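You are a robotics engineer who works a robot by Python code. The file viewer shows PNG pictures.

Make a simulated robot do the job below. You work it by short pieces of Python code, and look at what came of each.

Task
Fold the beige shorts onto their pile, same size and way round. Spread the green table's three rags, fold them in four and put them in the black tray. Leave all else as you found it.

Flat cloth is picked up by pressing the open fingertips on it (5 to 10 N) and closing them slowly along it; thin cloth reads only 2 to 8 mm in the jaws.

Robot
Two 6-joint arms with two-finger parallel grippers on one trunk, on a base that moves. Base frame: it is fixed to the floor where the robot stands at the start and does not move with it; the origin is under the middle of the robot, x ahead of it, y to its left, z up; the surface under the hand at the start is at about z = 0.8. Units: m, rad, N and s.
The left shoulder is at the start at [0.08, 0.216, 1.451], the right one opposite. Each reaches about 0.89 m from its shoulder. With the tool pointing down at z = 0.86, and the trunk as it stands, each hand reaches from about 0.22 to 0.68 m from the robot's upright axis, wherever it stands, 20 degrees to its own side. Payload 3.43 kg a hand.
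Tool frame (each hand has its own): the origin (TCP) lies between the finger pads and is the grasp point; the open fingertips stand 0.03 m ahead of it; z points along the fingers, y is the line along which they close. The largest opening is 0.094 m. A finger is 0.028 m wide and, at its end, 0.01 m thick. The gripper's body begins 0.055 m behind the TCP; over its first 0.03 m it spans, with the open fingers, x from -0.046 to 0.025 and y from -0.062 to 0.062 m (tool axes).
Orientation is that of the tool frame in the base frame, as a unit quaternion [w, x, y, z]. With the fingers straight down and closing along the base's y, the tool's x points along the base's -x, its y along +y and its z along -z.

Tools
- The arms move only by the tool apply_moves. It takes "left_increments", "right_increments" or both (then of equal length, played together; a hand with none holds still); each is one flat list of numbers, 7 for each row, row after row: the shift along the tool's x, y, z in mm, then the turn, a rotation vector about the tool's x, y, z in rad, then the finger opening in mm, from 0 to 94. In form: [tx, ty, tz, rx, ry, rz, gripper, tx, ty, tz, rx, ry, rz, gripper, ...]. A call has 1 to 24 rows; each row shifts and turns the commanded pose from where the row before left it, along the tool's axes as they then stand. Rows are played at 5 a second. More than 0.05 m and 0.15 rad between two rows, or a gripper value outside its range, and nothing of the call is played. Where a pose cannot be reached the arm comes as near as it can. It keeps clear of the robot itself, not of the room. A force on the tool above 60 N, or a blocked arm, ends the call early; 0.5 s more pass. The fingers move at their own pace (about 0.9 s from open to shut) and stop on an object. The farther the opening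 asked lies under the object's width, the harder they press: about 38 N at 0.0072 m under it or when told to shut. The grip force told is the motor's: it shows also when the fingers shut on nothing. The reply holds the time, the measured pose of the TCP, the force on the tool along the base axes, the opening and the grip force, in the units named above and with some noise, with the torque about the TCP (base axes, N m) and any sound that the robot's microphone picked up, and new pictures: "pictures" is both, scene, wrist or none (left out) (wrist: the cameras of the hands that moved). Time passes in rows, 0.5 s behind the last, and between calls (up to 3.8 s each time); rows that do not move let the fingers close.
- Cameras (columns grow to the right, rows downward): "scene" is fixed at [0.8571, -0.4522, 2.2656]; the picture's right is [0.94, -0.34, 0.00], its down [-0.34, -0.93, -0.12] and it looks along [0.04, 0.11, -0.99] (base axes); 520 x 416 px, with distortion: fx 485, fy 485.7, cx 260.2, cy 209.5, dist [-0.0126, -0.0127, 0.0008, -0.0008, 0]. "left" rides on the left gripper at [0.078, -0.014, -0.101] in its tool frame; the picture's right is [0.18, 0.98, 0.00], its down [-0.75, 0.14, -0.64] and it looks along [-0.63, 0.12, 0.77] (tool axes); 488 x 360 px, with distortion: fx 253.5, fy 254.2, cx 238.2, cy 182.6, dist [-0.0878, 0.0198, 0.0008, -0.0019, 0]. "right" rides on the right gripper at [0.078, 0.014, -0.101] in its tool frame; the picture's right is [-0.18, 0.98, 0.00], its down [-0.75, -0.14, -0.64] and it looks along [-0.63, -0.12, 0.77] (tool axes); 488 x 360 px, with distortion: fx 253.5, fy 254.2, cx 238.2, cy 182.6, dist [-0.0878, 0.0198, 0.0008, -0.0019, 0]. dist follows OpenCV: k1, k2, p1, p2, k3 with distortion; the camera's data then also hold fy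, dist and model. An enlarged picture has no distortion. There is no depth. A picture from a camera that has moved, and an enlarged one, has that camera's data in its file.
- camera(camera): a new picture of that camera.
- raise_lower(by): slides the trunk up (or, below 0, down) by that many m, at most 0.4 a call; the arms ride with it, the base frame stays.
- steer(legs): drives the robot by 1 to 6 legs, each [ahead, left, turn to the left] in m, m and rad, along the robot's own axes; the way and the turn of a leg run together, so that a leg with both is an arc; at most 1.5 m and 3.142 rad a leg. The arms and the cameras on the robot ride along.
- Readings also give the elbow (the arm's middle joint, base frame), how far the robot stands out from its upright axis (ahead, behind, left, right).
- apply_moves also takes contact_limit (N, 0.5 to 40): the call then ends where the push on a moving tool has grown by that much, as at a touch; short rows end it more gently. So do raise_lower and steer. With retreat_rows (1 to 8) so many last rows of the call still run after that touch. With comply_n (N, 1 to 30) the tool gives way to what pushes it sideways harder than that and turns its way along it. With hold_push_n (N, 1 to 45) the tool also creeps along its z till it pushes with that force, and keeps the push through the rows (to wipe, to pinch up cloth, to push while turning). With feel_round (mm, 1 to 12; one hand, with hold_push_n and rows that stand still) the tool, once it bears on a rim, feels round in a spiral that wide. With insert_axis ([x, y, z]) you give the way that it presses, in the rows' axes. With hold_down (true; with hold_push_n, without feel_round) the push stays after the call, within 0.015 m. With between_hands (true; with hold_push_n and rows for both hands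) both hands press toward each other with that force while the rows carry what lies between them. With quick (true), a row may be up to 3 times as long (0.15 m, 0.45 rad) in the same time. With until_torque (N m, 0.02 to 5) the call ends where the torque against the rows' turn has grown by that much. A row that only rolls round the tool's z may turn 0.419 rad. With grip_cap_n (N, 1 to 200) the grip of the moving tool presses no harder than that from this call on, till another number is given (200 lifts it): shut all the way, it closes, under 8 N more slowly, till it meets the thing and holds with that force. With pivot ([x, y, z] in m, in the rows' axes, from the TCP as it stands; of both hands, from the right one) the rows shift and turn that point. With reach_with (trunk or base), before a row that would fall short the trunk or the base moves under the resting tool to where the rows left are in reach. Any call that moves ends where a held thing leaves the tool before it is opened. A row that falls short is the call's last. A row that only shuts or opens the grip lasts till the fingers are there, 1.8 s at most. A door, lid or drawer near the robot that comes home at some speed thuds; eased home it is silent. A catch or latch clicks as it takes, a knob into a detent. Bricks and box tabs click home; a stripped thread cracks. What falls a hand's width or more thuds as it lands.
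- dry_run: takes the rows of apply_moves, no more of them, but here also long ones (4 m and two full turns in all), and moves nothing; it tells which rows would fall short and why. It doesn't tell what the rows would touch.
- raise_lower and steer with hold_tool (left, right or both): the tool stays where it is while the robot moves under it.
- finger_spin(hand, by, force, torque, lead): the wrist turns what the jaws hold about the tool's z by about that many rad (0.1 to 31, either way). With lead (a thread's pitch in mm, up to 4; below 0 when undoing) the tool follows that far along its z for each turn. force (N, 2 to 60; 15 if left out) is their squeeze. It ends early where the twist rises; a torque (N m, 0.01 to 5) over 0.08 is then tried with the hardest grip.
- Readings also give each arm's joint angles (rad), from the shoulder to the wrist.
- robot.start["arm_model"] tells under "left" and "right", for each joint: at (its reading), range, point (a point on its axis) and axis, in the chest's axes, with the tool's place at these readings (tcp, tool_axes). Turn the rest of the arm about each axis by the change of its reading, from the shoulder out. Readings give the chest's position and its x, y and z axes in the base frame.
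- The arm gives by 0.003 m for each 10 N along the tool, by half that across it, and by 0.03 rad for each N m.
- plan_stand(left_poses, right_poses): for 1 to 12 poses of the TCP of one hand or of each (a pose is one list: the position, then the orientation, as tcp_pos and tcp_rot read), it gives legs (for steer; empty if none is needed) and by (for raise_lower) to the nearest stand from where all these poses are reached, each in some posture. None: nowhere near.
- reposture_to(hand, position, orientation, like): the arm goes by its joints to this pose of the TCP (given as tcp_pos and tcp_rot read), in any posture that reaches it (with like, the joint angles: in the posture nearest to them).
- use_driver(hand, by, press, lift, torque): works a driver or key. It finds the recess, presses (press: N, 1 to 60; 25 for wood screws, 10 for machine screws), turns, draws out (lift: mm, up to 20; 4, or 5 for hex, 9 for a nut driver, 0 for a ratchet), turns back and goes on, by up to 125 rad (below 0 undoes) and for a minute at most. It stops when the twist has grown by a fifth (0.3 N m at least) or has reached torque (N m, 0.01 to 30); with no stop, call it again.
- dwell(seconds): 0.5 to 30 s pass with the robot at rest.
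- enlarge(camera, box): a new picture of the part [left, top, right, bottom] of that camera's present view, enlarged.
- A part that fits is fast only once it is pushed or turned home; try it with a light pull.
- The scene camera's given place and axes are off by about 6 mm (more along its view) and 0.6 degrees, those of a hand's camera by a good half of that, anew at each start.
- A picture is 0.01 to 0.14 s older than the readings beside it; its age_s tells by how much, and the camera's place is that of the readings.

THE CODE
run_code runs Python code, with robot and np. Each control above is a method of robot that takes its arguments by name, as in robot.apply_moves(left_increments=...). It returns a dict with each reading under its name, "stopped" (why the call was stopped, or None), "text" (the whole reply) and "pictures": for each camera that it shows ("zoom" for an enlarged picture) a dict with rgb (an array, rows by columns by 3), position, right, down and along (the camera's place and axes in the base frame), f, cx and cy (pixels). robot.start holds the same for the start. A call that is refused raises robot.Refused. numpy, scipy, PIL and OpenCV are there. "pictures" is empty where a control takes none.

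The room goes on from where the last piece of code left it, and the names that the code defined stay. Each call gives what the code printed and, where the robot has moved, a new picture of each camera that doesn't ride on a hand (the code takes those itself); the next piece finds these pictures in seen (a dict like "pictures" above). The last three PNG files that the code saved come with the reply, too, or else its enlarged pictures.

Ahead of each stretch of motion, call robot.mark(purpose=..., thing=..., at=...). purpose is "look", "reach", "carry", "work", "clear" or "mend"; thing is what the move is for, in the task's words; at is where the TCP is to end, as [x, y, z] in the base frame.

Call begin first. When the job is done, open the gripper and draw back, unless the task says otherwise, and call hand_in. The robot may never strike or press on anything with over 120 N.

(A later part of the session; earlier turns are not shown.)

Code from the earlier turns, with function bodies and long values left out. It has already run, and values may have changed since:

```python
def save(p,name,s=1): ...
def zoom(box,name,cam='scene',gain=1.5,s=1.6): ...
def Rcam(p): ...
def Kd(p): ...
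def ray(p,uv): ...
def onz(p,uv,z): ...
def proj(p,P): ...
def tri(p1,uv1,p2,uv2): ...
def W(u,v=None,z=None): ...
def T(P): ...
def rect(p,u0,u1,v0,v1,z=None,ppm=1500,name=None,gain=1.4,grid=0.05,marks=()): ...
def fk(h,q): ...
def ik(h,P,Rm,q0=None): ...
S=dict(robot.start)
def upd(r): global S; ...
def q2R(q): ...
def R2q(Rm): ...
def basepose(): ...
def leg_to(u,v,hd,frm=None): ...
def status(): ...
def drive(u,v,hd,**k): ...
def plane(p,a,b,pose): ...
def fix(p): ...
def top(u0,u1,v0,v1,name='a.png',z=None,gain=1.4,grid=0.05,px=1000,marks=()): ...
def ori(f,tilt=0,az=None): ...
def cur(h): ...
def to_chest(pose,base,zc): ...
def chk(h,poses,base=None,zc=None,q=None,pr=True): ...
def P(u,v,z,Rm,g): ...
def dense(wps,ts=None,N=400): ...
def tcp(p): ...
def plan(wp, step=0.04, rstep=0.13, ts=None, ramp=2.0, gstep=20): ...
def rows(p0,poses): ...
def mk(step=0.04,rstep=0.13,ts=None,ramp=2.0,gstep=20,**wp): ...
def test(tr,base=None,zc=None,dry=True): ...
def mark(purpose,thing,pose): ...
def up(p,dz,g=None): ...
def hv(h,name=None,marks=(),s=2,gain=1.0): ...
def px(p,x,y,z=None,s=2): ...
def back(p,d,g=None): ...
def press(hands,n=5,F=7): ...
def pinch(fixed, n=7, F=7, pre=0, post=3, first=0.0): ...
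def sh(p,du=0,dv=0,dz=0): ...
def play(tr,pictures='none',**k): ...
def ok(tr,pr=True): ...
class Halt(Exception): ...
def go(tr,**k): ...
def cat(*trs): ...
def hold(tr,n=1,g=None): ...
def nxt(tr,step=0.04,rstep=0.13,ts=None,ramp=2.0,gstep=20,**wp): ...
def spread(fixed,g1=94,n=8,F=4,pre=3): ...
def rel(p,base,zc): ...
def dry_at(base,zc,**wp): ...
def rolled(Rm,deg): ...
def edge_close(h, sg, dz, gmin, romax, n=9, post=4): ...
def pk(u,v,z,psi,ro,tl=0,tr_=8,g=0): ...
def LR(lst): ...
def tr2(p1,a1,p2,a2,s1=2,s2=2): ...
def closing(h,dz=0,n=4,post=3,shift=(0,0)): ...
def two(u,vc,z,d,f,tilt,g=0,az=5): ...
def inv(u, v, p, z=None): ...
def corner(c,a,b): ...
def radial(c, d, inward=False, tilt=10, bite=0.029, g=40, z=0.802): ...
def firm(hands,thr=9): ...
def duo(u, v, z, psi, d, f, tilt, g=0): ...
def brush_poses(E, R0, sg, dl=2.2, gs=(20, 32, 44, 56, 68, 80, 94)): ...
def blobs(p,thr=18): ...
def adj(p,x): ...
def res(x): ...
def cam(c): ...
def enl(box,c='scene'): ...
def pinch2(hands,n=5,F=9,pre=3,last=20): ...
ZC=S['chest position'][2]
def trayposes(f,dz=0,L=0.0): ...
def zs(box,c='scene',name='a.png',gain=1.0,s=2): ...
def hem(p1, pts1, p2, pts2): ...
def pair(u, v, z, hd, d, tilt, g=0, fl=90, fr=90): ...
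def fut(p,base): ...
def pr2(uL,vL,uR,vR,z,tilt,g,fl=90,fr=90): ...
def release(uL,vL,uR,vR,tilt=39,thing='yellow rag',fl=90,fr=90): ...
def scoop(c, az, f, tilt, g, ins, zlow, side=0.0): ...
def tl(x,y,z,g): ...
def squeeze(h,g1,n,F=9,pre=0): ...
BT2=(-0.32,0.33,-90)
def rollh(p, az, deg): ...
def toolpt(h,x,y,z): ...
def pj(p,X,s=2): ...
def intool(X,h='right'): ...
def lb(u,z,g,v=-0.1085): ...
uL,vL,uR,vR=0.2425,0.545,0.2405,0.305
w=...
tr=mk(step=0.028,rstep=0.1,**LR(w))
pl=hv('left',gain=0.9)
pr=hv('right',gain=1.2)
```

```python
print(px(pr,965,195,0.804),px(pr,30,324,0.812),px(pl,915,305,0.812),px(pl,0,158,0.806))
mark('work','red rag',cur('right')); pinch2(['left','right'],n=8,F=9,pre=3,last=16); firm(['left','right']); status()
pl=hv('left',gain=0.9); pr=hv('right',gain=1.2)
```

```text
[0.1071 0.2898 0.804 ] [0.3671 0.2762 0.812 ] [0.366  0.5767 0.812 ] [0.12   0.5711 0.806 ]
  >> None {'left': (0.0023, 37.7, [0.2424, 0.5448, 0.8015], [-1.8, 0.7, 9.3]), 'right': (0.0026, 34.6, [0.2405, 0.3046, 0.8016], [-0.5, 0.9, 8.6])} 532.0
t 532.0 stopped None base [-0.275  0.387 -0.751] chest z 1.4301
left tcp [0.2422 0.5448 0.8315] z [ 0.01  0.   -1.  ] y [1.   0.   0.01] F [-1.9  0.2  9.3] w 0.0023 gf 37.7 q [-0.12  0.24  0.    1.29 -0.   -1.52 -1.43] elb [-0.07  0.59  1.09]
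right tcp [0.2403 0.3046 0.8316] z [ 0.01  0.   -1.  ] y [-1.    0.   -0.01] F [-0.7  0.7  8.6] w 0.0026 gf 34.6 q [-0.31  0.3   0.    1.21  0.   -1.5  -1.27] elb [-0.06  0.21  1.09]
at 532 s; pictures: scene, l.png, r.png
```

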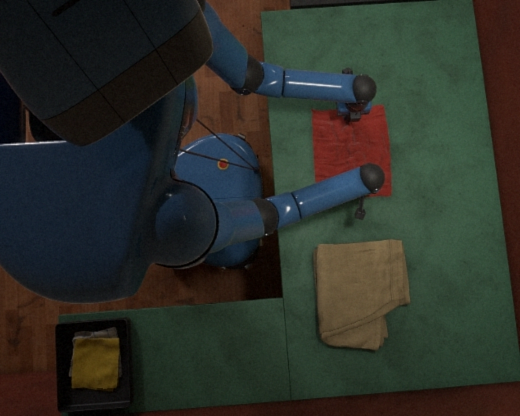

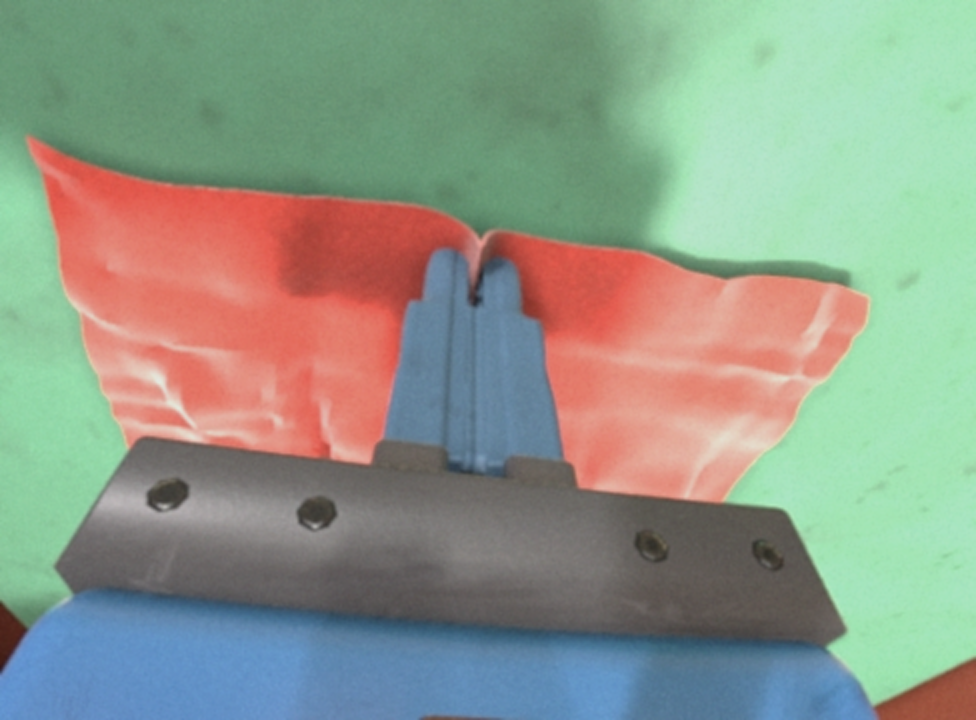

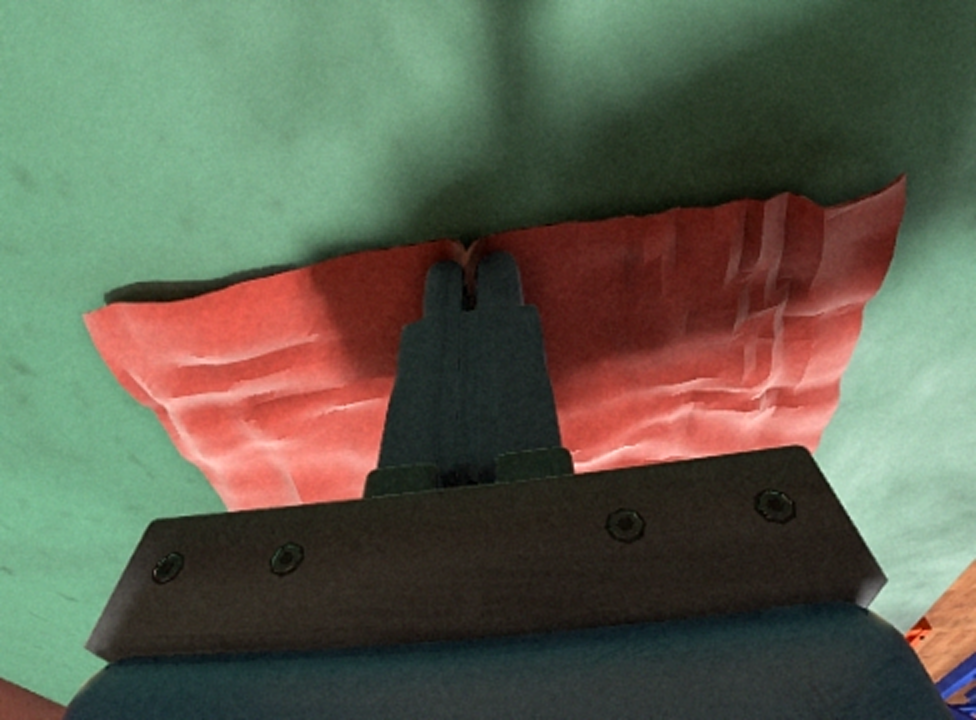

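```python
w=[pr2(0.250,vL,0.249,vR,0.855,4,0,-90,90),pr2(0.30,vL+0.001,0.30,vR-0.001,0.942,18,0,-90,90)]
tr=mk(step=0.028,rstep=0.1,**LR(w))
mark('work','red rag',tr['right'][-1]); go(tr); status()
pl=hv('left',gain=0.9); pr=hv('right',gain=1.2)
```

```text
t 533.9 stopped None base [-0.275  0.387 -0.751] chest z 1.43
left tcp [0.2918 0.5468 0.9662] z [ 0.3  -0.   -0.95] y [0.95 0.   0.3 ] F [-0.1  0.4 -1.1] w 0.0023 gf 37.7 q [-0.12  0.21  0.    1.72 -0.04 -1.63 -1.45] elb [-0.08  0.59  1.08]
right tcp [0.2922 0.3034 0.9652] z [ 0.3  -0.   -0.95] y [-0.95 -0.   -0.3 ] F [-1.1  1.4 -1.6] w 0.0023 gf 33.8 q [-0.31  0.27  0.    1.64 -0.09 -1.62 -1.29] elb [-0.07  0.21  1.09]
at 535 s; pictures: scene, l.png, r.png
```

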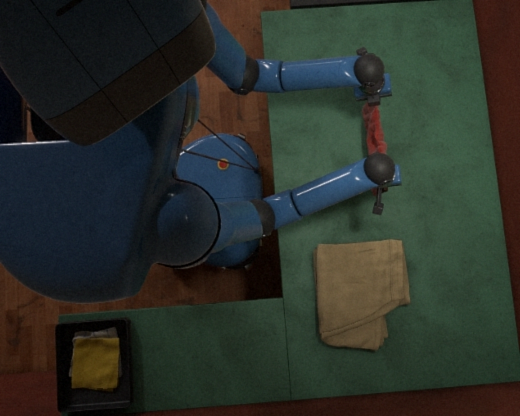

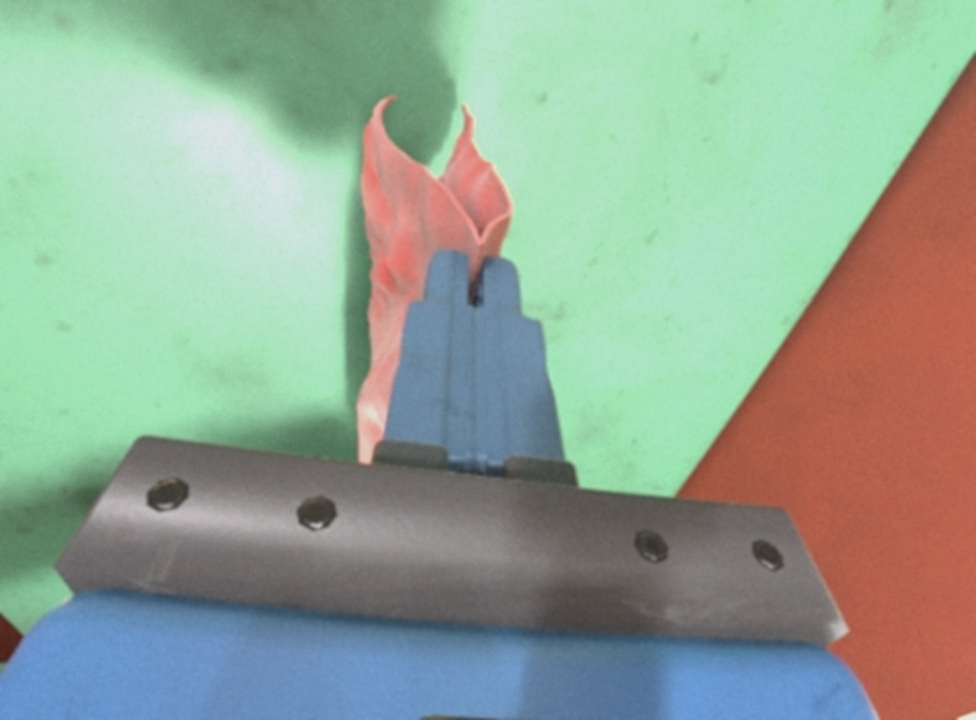

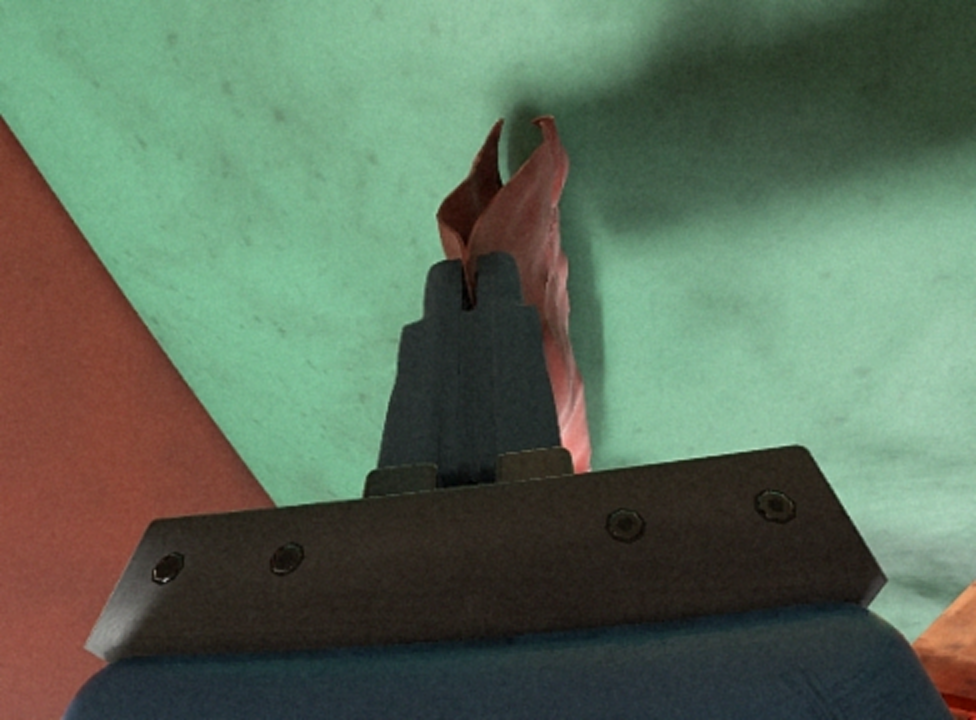

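```python
a,b=vL+0.0015,vR-0.0015
w=[pr2(0.282,a,0.282,b,0.914,22,0,-90,90),pr2(0.228,a,0.228,b,0.888,28,0,-90,90),pr2(0.176,a,0.176,b,0.842,35,0,-90,90),pr2(0.146,a,0.146,b,0.813,39,0,-90,90)]
tr=mk(step=0.022,rstep=0.1,**LR(w))
mark('work','red rag',tr['right'][-1]); go(tr); status()
pl=hv('left',gain=0.9); pr=hv('right',gain=1.2)
ps=top(0.05,0.5,0.2,0.65,'a.png',gain=1.8)
```

```text
t 537.7 stopped None base [-0.275  0.387 -0.751] chest z 1.43
left tcp [0.1263 0.5466 0.8359] z [ 0.63 -0.   -0.78] y [0.78 0.   0.63] F [-1.2 -0.4 -0.3] w 0.0023 gf 38.2 q [-0.28 -0.42  0.    1.82 -0.26 -0.76 -1.15] elb [-0.3   0.63  1.08]
right tcp [0.1264 0.3045 0.835 ] z [ 0.63 -0.   -0.78] y [-0.78  0.   -0.63] F [-1.6 -0.7  0.5] w 0.0026 gf 34.6 q [-0.62 -0.31  0.    1.75 -0.48 -0.9  -0.76] elb [-0.26  0.13  1.07]
at 538 s; pictures: scene, l.png, r.png, a.png
```

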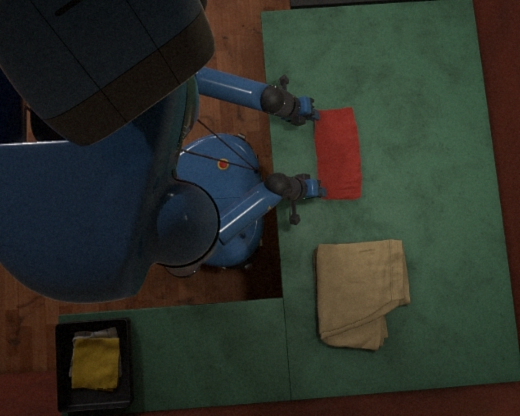

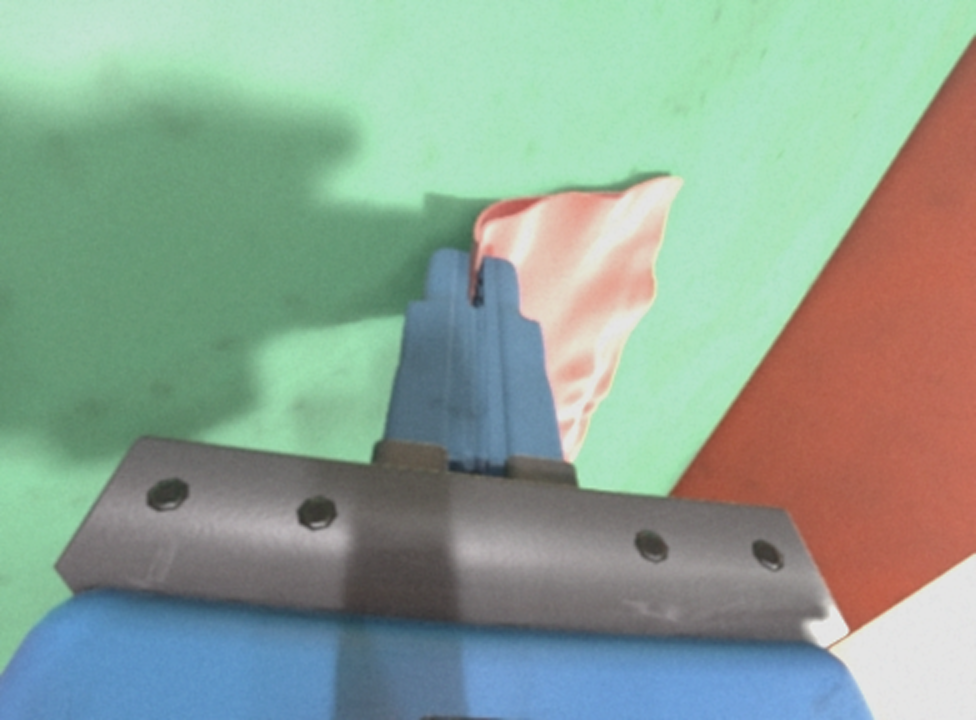

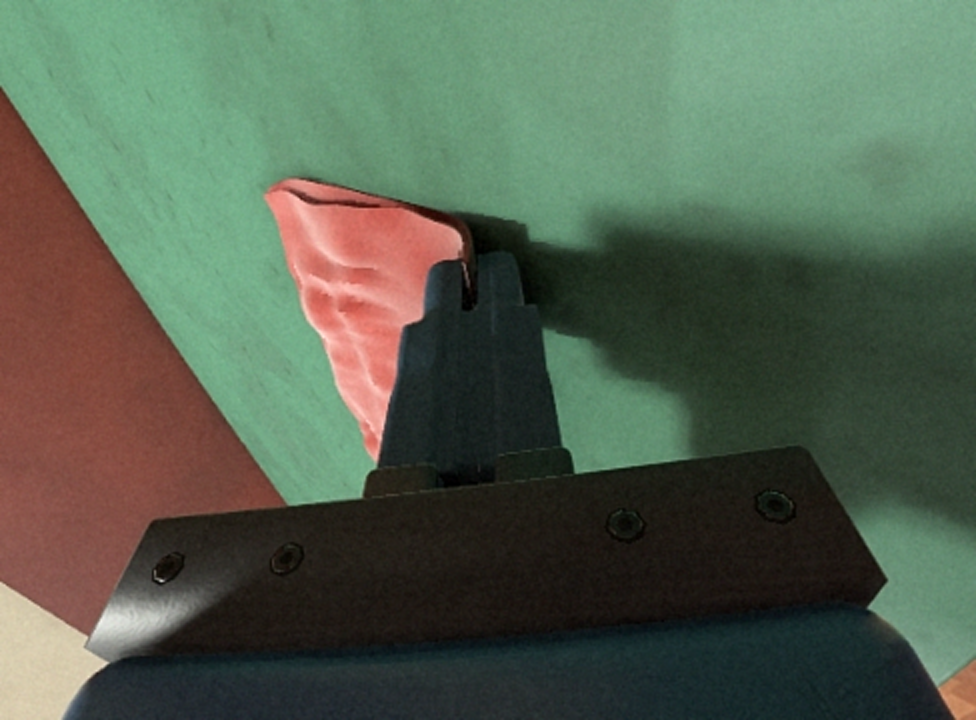

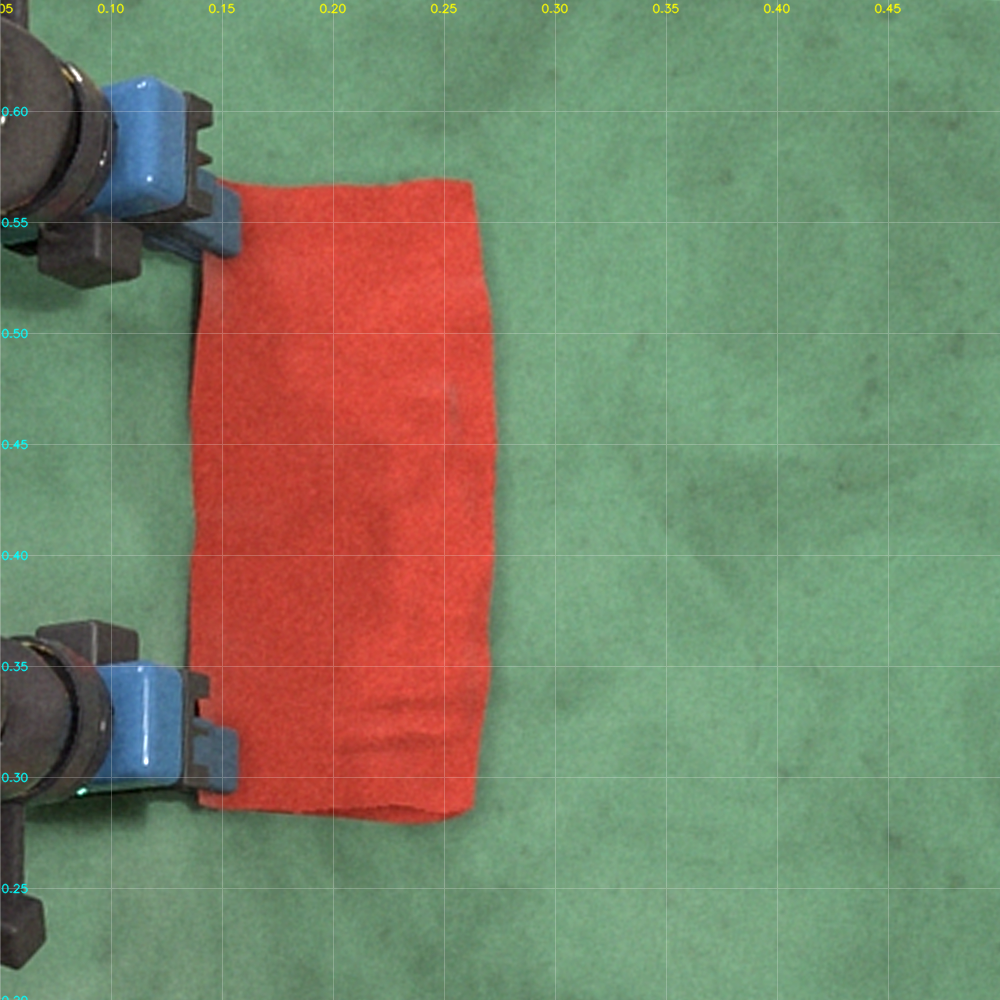

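```python
release(0.146,a,0.146,b,thing='red rag',fl=-90,fr=90); status()
pl=hv('left',gain=0.9); pr=hv('right',gain=1.2)
ps=top(0.05,0.5,0.2,0.65,'a.png',gain=1.8)
```

```text
t 539.2 stopped None base [-0.275  0.387 -0.751] chest z 1.43
left tcp [0.0923 0.5473 0.8719] z [ 0.42  0.   -0.91] y [ 0.91 -0.    0.42] F [ 0.1  2.3 -0.2] w 0.0258 gf 0.0 q [-0.27 -0.43  0.    2.03 -0.13 -1.18 -1.27] elb [-0.3   0.63  1.08]
right tcp [0.0913 0.302  0.8727] z [ 0.42 -0.   -0.91] y [-0.91 -0.   -0.42] F [ 0.2  0.4 -0.1] w 0.0255 gf 0.0 q [-0.6  -0.33  0.    1.96 -0.25 -1.28 -0.96] elb [-0.26  0.13  1.08]
at 539 s; pictures: scene, l.png, r.png, a.png
```

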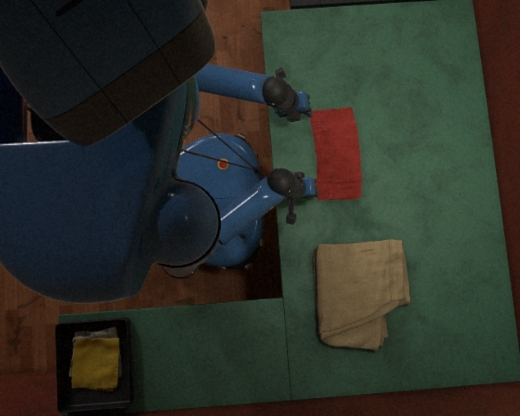

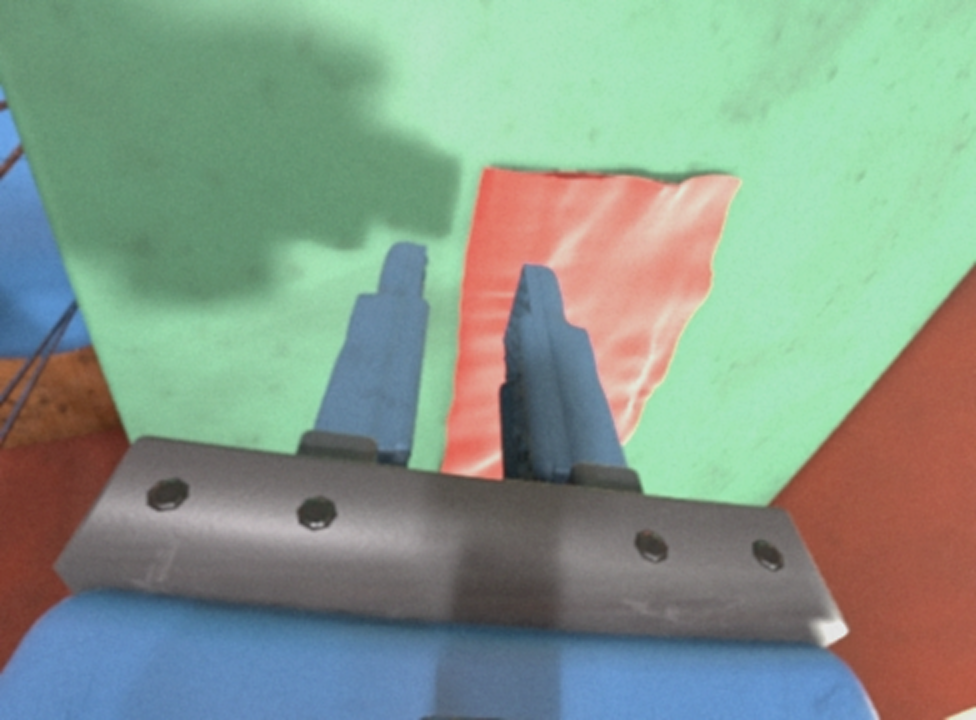

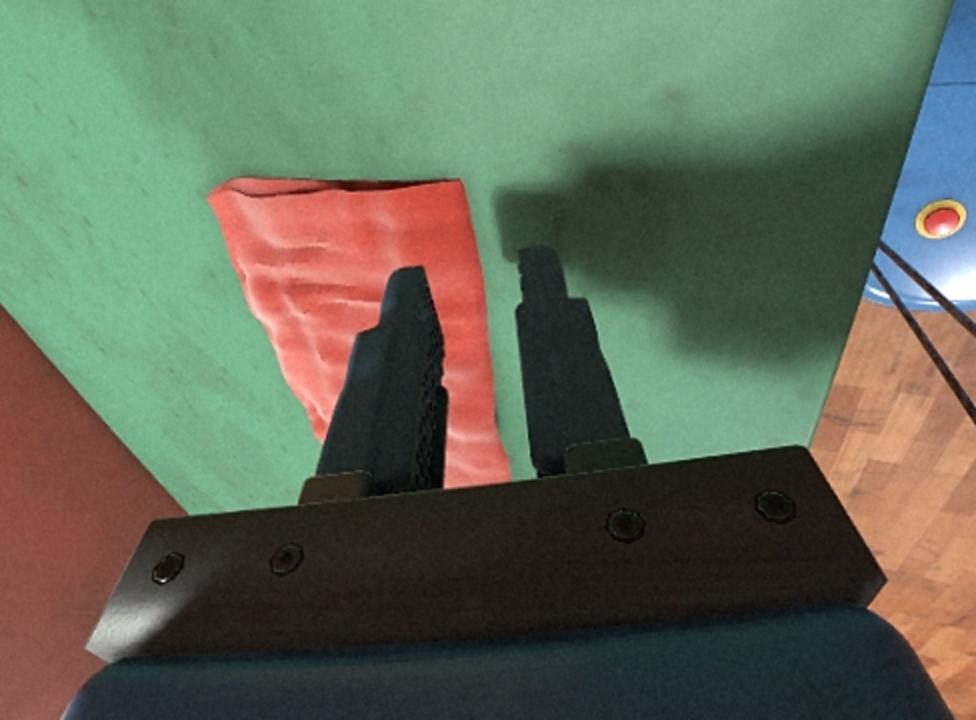

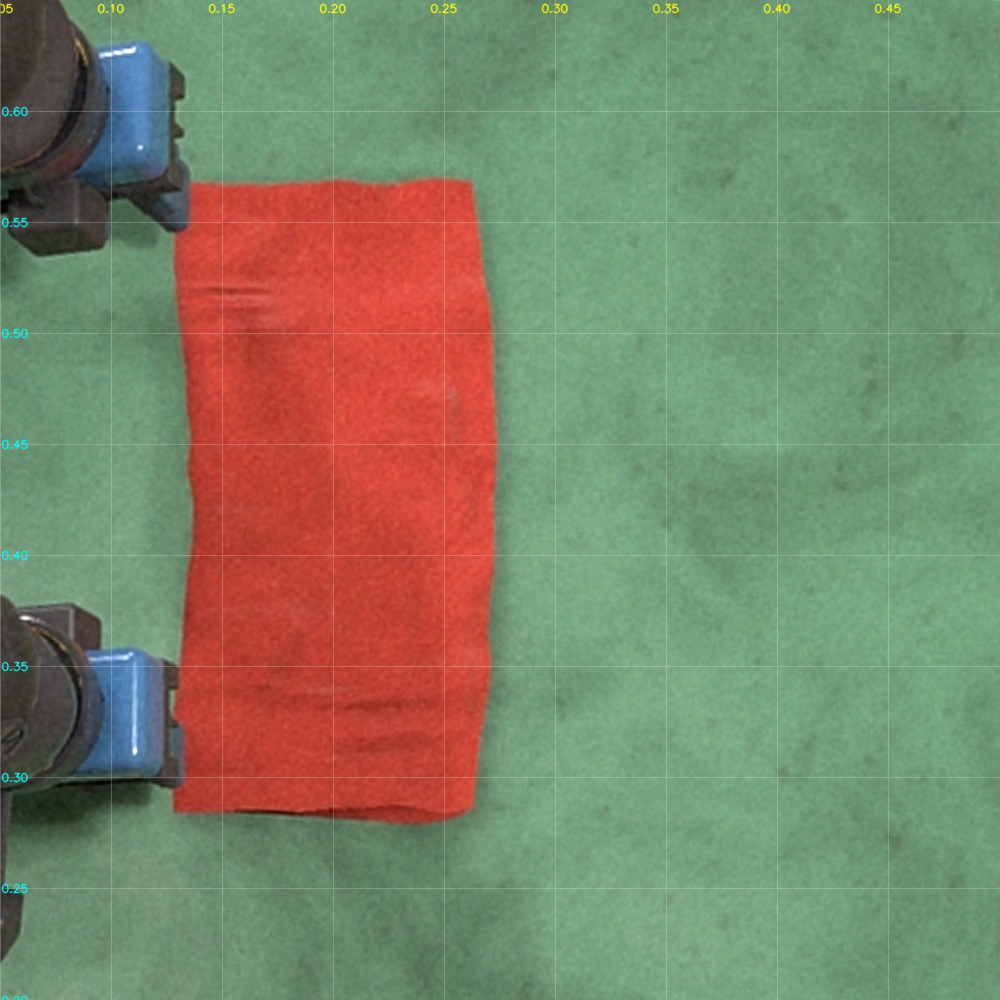

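```python
uc,vc=0.198,0.4255
R=[P(0.145,0.355,0.868,ori(52,14,0),50),P(0.190,0.416,0.852,ori(6,2,0),74),P(uc,vc,0.8058,ori(0),76)]
L=[P(0.105,0.575,0.90,ori(-90,25,0),26),P(0.11,0.605,0.96,ori(-90,25,0),26),P(0.115,0.62,0.99,ori(-90,25,0),26)]
tr=mk(step=0.03,rstep=0.14,left=L,right=R); test(tr)
print([np.round(p[0],3).tolist() for p in tr['right']])
mark('reach','red rag',tr['right'][-1]); go(tr); status()
pr=hv('right',gain=1.2)
ps=top(0.05,0.5,0.2,0.65,'a.png',gain=1.8)
```

```text
left 14 rows; ik err 0.0000 margin 0.13 dq 0.05 elbow z 1.08 bad [] q [ 0.1  -0.33  2.43  0.04 -1.66 -1.65]
right 14 rows; ik err 0.0000 margin 0.35 dq 0.14 elbow z 1.07 bad [] q [-0.59  0.35  1.15  0.   -1.49  0.57]
every row is in reach
[[0.107, 0.306, 0.848], [0.115, 0.315, 0.854], [0.123, 0.326, 0.86], [0.131, 0.336, 0.865], [0.139, 0.347, 0.867], [0.148, 0.359, 0.868], [0.155, 0.369, 0.867], [0.163, 0.379, 0.866], [0.17, 0.389, 0.864], [0.177, 0.399, 0.861], [0.184, 0.409, 0.856], [0.193, 0.419, 0.843], [0.196, 0.424, 0.817], [0.198, 0.426, 0.806]]
t 542.4 stopped None base [-0.275  0.387 -0.751] chest z 1.43
left tcp [0.1016 0.6203 1.0177] z [ 0.42 -0.   -0.91] y [ 0.91 -0.    0.42] F [-1.5  0.5 -1.6] w 0.0258 gf 0.2 q [ 0.1  -0.35  0.    2.44  0.04 -1.66 -1.65] elb [-0.28  0.59  1.08]
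right tcp [0.1974 0.4259 0.8357] z [ 0.  0. -1.] y [0. 1. 0.] F [-2.1  0.4 -2.5] w 0.0748 gf 0.1 q [-0.59  0.33  0.    1.17  0.   -1.5   0.58] elb [-0.07  0.25  1.1 ]
at 542 s; pictures: scene, r.png, a.png
```

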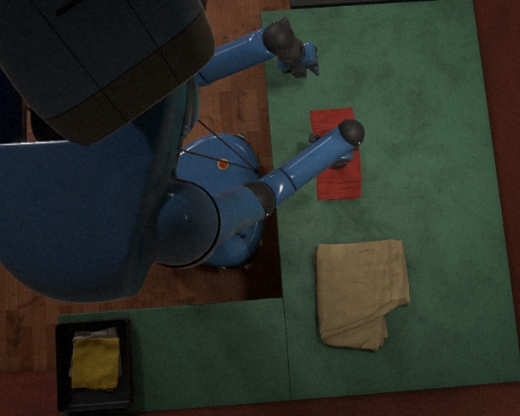

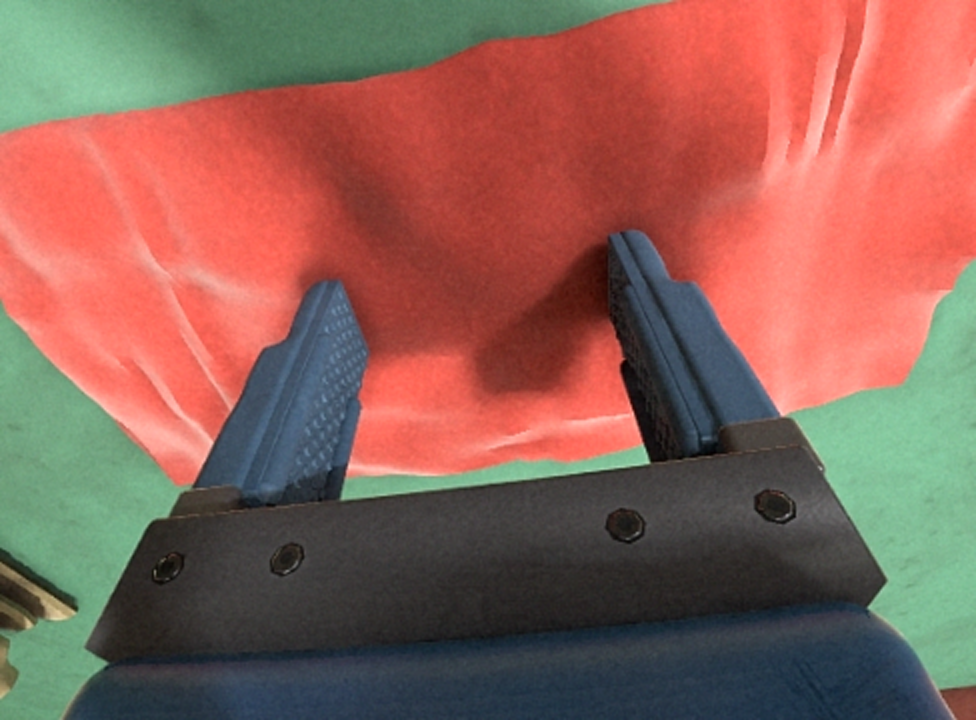

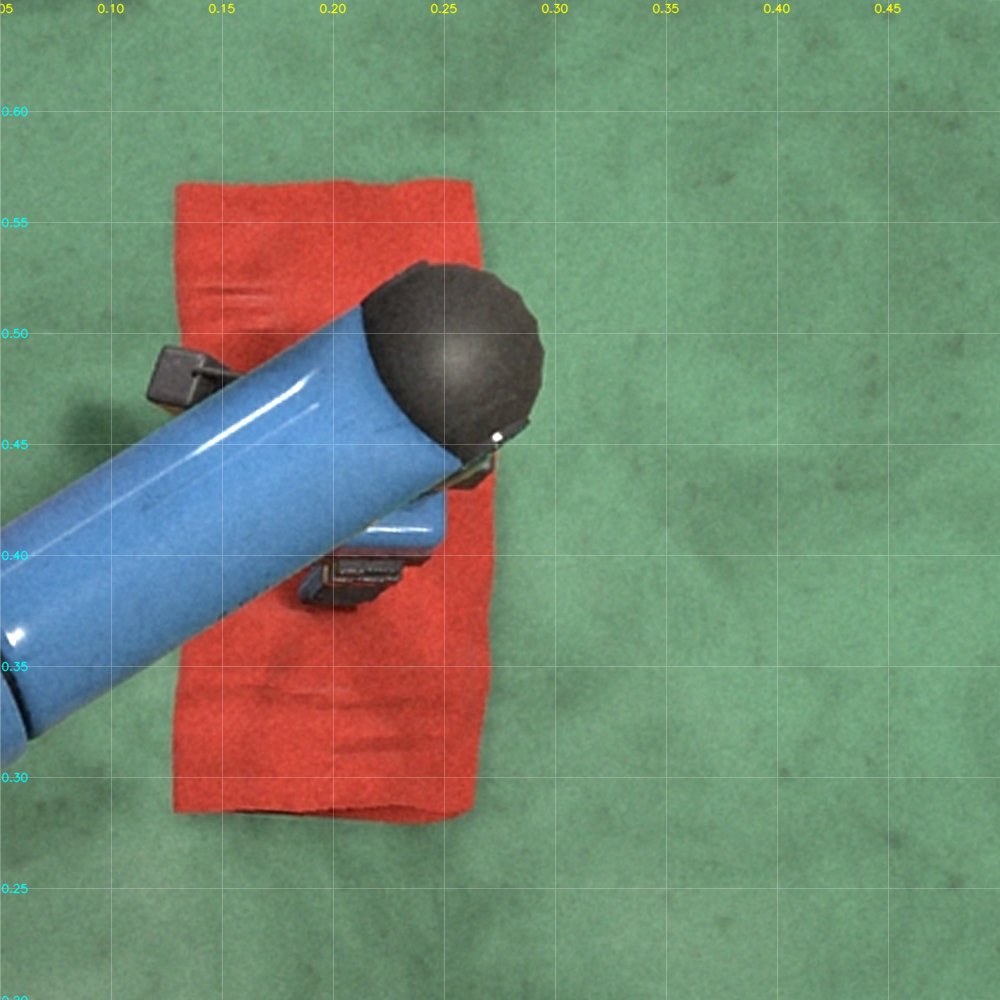

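```python
mark('work','red rag',cur('right'))
squeeze('right',32,10,pre=4)
pr=hv('right',name='r0.png',gain=1.2)
pinch2(['right'],n=5,pre=1,last=14); firm(['right']); status()
pr=hv('right',gain=1.2)
ps=top(0.05,0.5,0.2,0.65,'a.png',gain=1.8)
```

```text
None 0.0316 1.4 [0.1989 0.4267 0.802 ] [-2.4, 1.1, 9.5] 547.6
  >> None {'right': (0.0052, 6.3, [0.1988, 0.427, 0.8021], [-1.2, 2.6, 8.8])} 555.0
firm {'right': (0.0032, 37.6)} 557.4
t 557.4 stopped None base [-0.275  0.387 -0.751] chest z 1.43
left tcp [0.1014 0.6202 1.0174] z [ 0.42 -0.   -0.91] y [ 0.91 -0.    0.42] F [-1.5  0.7 -1.4] w 0.0258 gf 0.1 q [ 0.1  -0.35  0.    2.44  0.04 -1.66 -1.65] elb [-0.28  0.59  1.08]
right tcp [0.2001 0.4273 0.8329] z [-0.  0. -1.] y [-0.  1.  0.] F [-0.6  2.9 -0.8] w 0.0032 gf 37.6 q [-0.58  0.34  0.    1.14  0.   -1.49  0.57] elb [-0.06  0.26  1.1 ]
at 557 s; pictures: scene, r0.png, r.png, a.png
```

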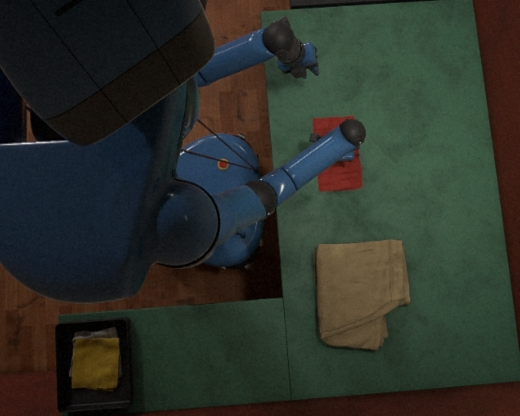

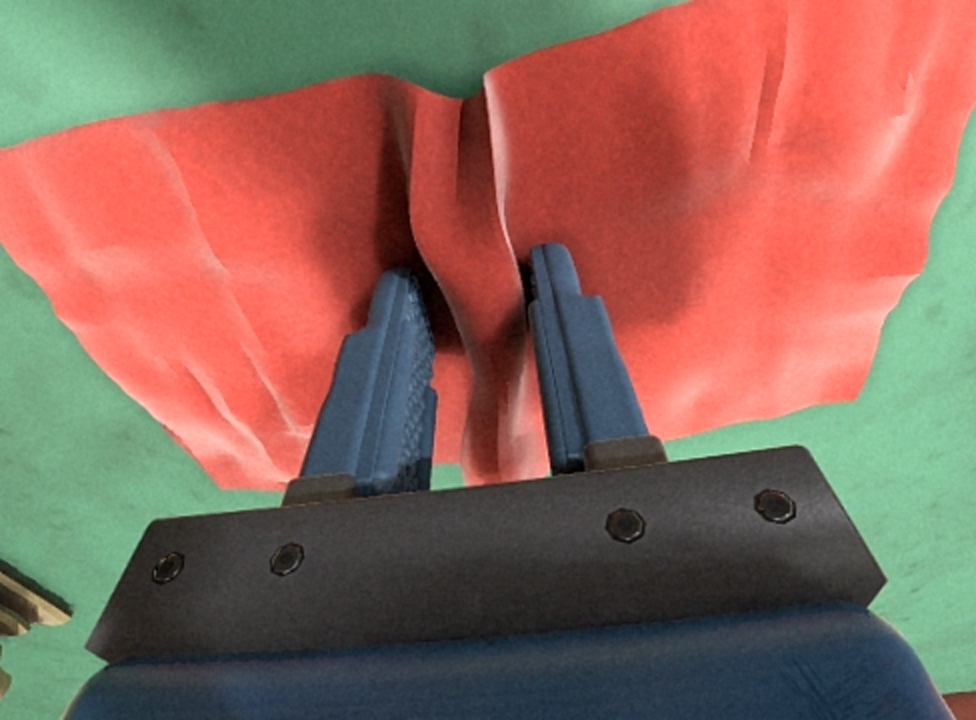

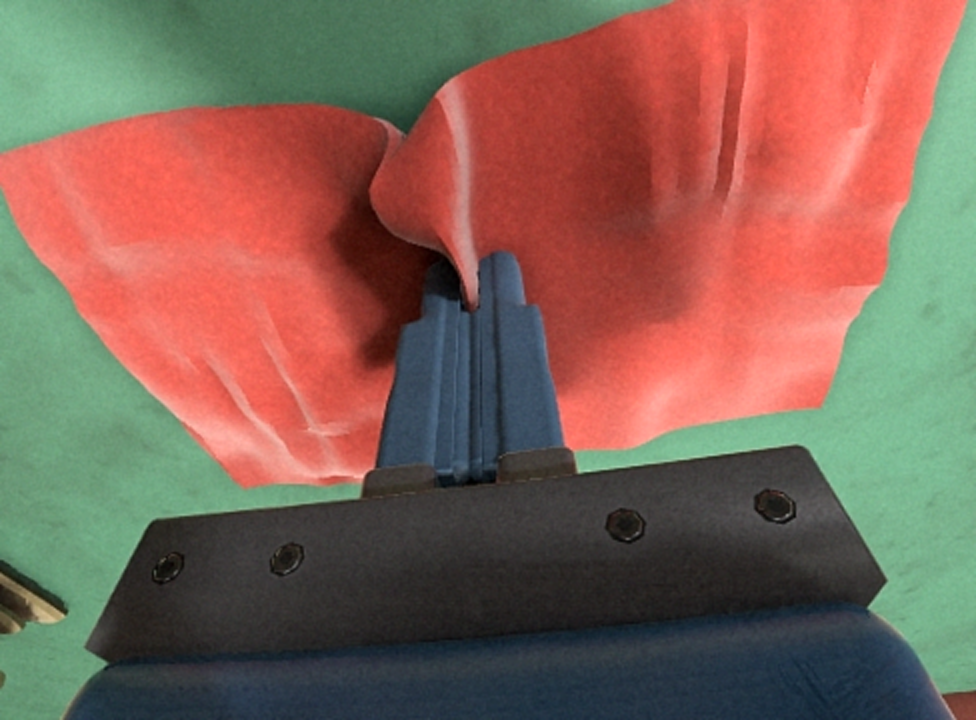

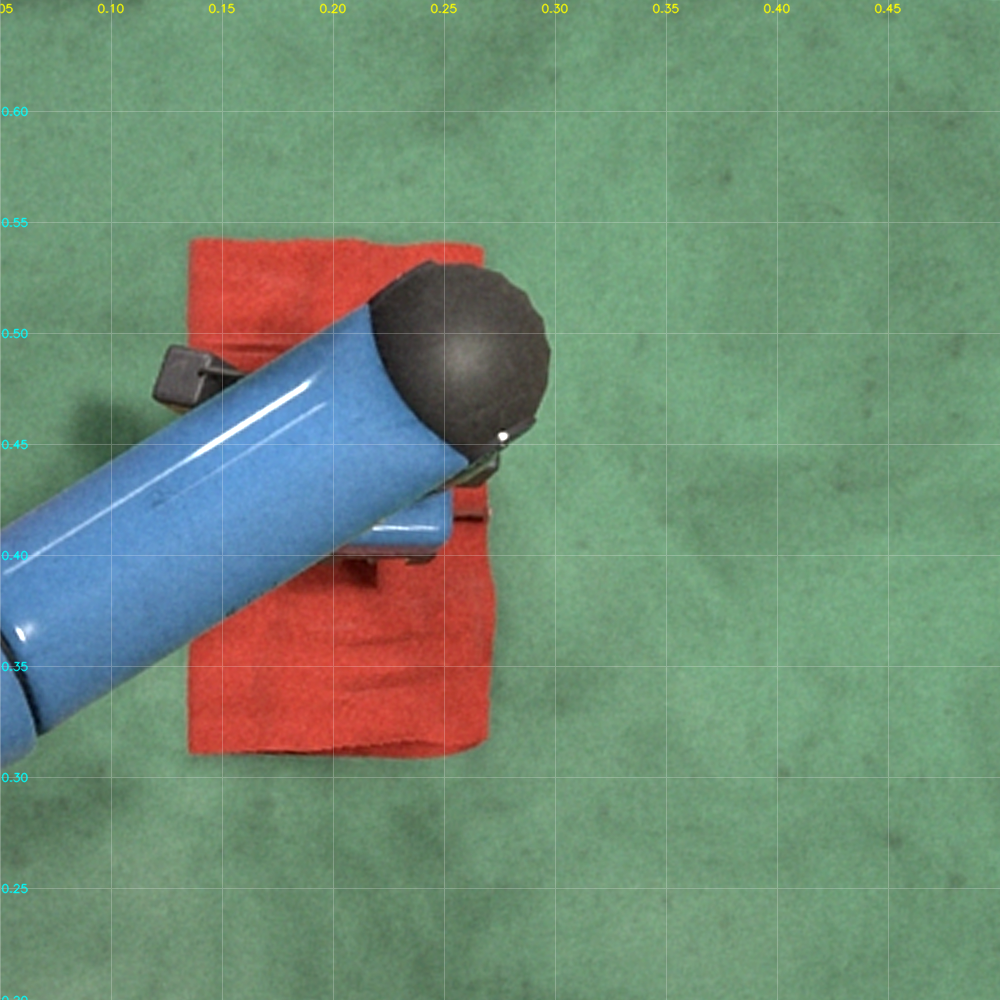

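```python
c=cur('right')
tr=mk(step=0.022,right=[up(c,0.06)])
mark('work','red rag',tr['right'][-1]); go(tr); status()
pr=hv('right',gain=1.2); pl=zs([120,40,330,200],'left','l.png',gain=0.9)
ps=zs([305,105,385,200],'scene','a.png',gain=1.8)
```

```text
t 558.8 stopped None base [-0.275  0.387 -0.751] chest z 1.43
left tcp [0.1014 0.6202 1.0173] z [ 0.42 -0.   -0.91] y [ 0.91 -0.    0.42] F [-1.5  0.7 -1.4] w 0.0258 gf 0.1 q [ 0.1  -0.35  0.    2.44  0.04 -1.66 -1.65] elb [-0.28  0.59  1.08]
right tcp [0.1975 0.4256 0.8875] z [-0.  0. -1.] y [-0.  1.  0.] F [-0.3  0.  -2.4] w 0.0032 gf 37.7 q [-0.58  0.32  0.    1.36  0.   -1.67  0.57] elb [-0.07  0.25  1.1 ]
at 559 s; pictures: scene, r.png, l.png, a.png
```

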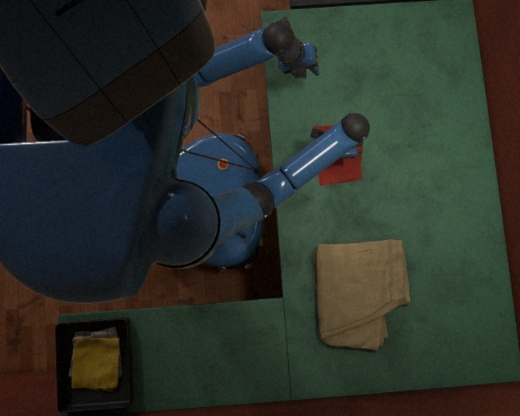

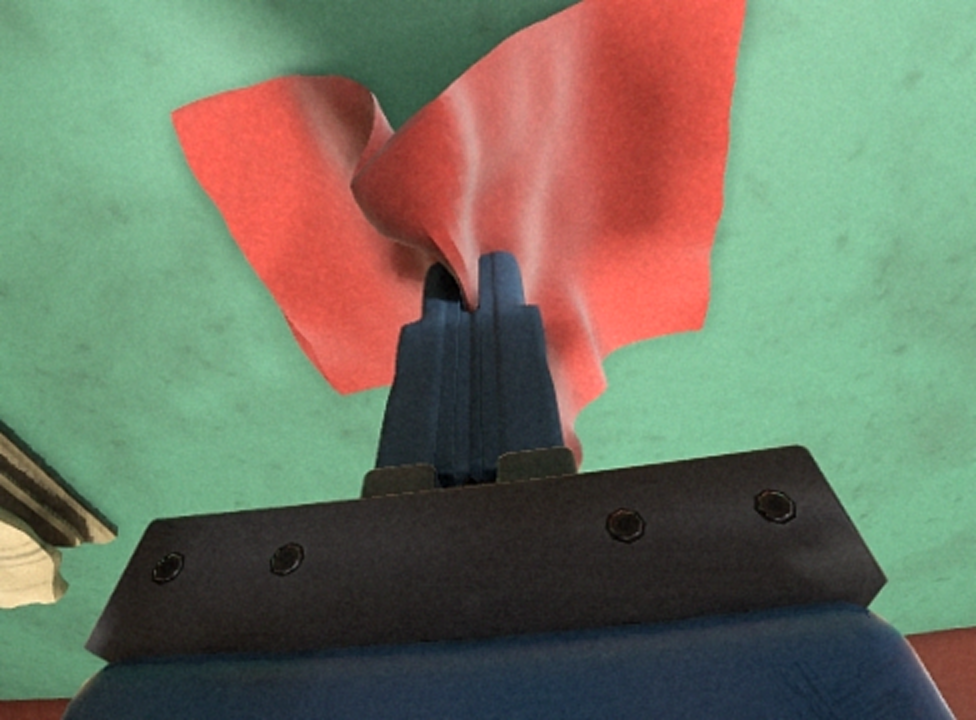

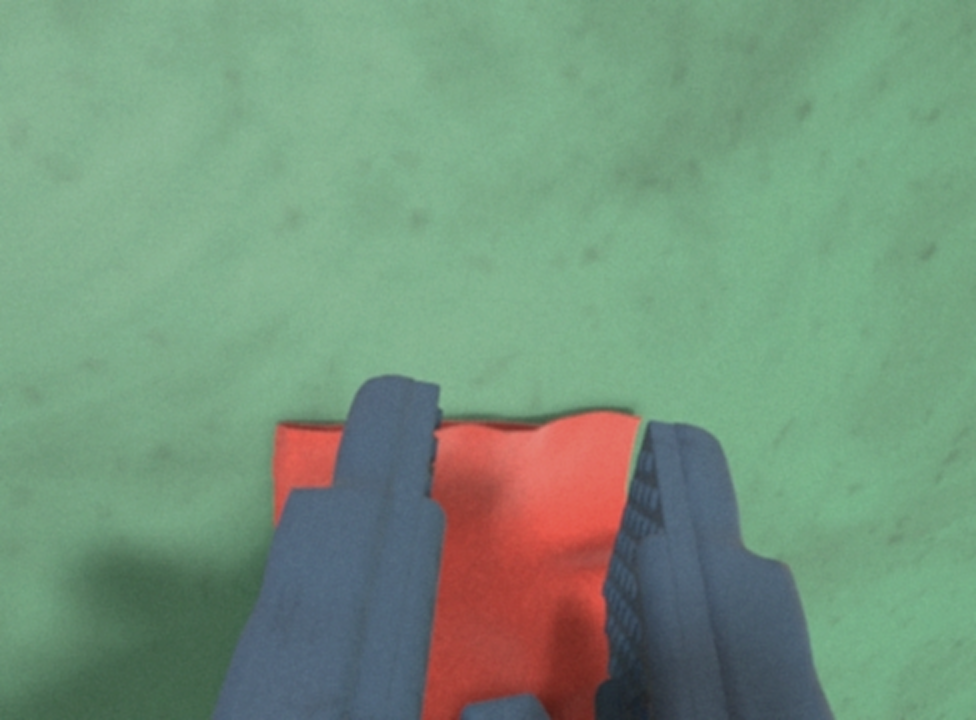

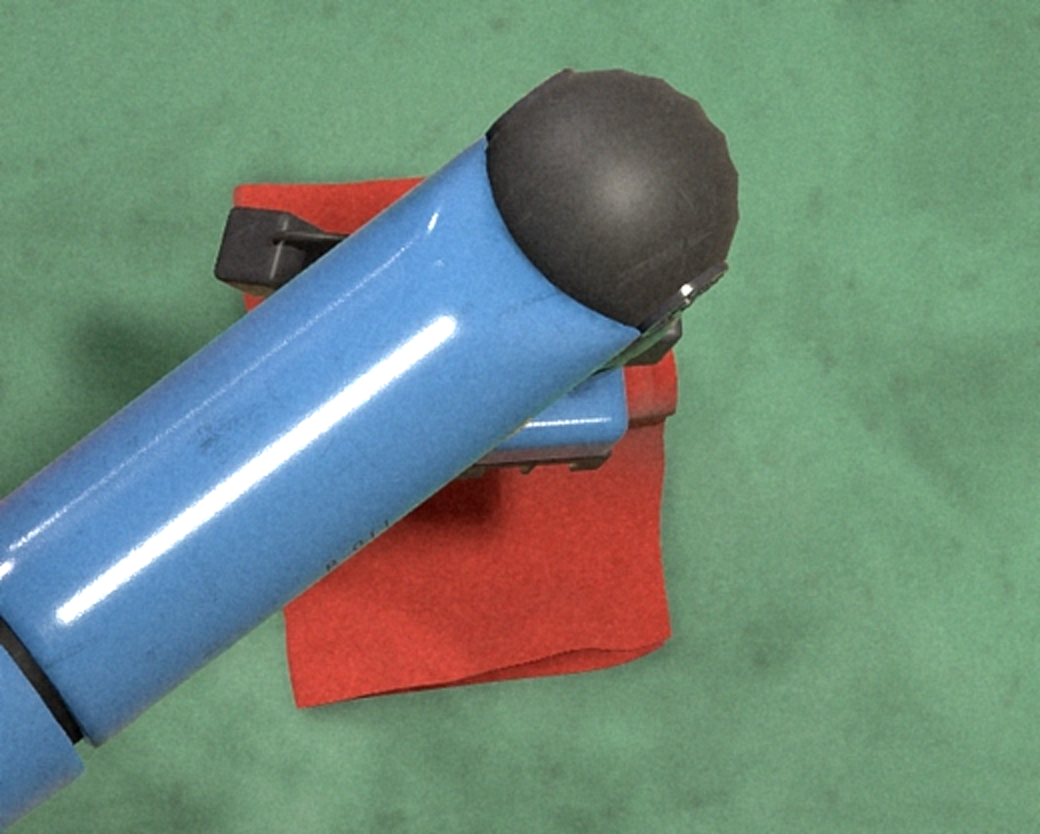

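```python
c=cur('right')
cp=rel(P(-0.566,-0.175,1.03,ori(0,22,-90),0),BT2,ZC); print(cp[0])
w=[P(0.198,0.424,0.945,ori(3,2,0),0),P(0.205,0.36,1.005,ori(30,10,0),0),P(0.217,0.24,1.028,ori(65,17,0),0),cp]
tr=mk(step=0.03,rstep=0.12,right=w); test(tr)
mark('carry','red rag',tr['right'][-1]); go(tr); status()
pr=hv('right',gain=1.2); pl=hv('left',gain=0.9)
```

```text
[0.22641062 0.13430041 1.03      ]
right 18 rows; ik err 0.0015 margin 0.00 dq 0.18 elbow z 1.07 bad [] q [ 0.09  0.09  2.17  0.04 -1.88 -1.64]
every row is in reach
t 562.8 stopped None base [-0.275  0.387 -0.751] chest z 1.43
left tcp [0.1013 0.62   1.0174] z [ 0.42 -0.   -0.91] y [ 0.91 -0.    0.42] F [-1.5  0.7 -1.4] w 0.0258 gf 0.0 q [ 0.1  -0.35  0.    2.44  0.04 -1.66 -1.65] elb [-0.28  0.59  1.08]
right tcp [0.2136 0.1345 1.0588] z [ 0.38 -0.01 -0.93] y [-0.93  0.01 -0.38] F [-1.6  1.4 -1.3] w 0.0032 gf 38.2 q [ 0.09  0.08  0.    2.19  0.03 -1.89 -1.64] elb [-0.13  0.16  1.07]
at 564 s; pictures: scene, r.png, l.png
```

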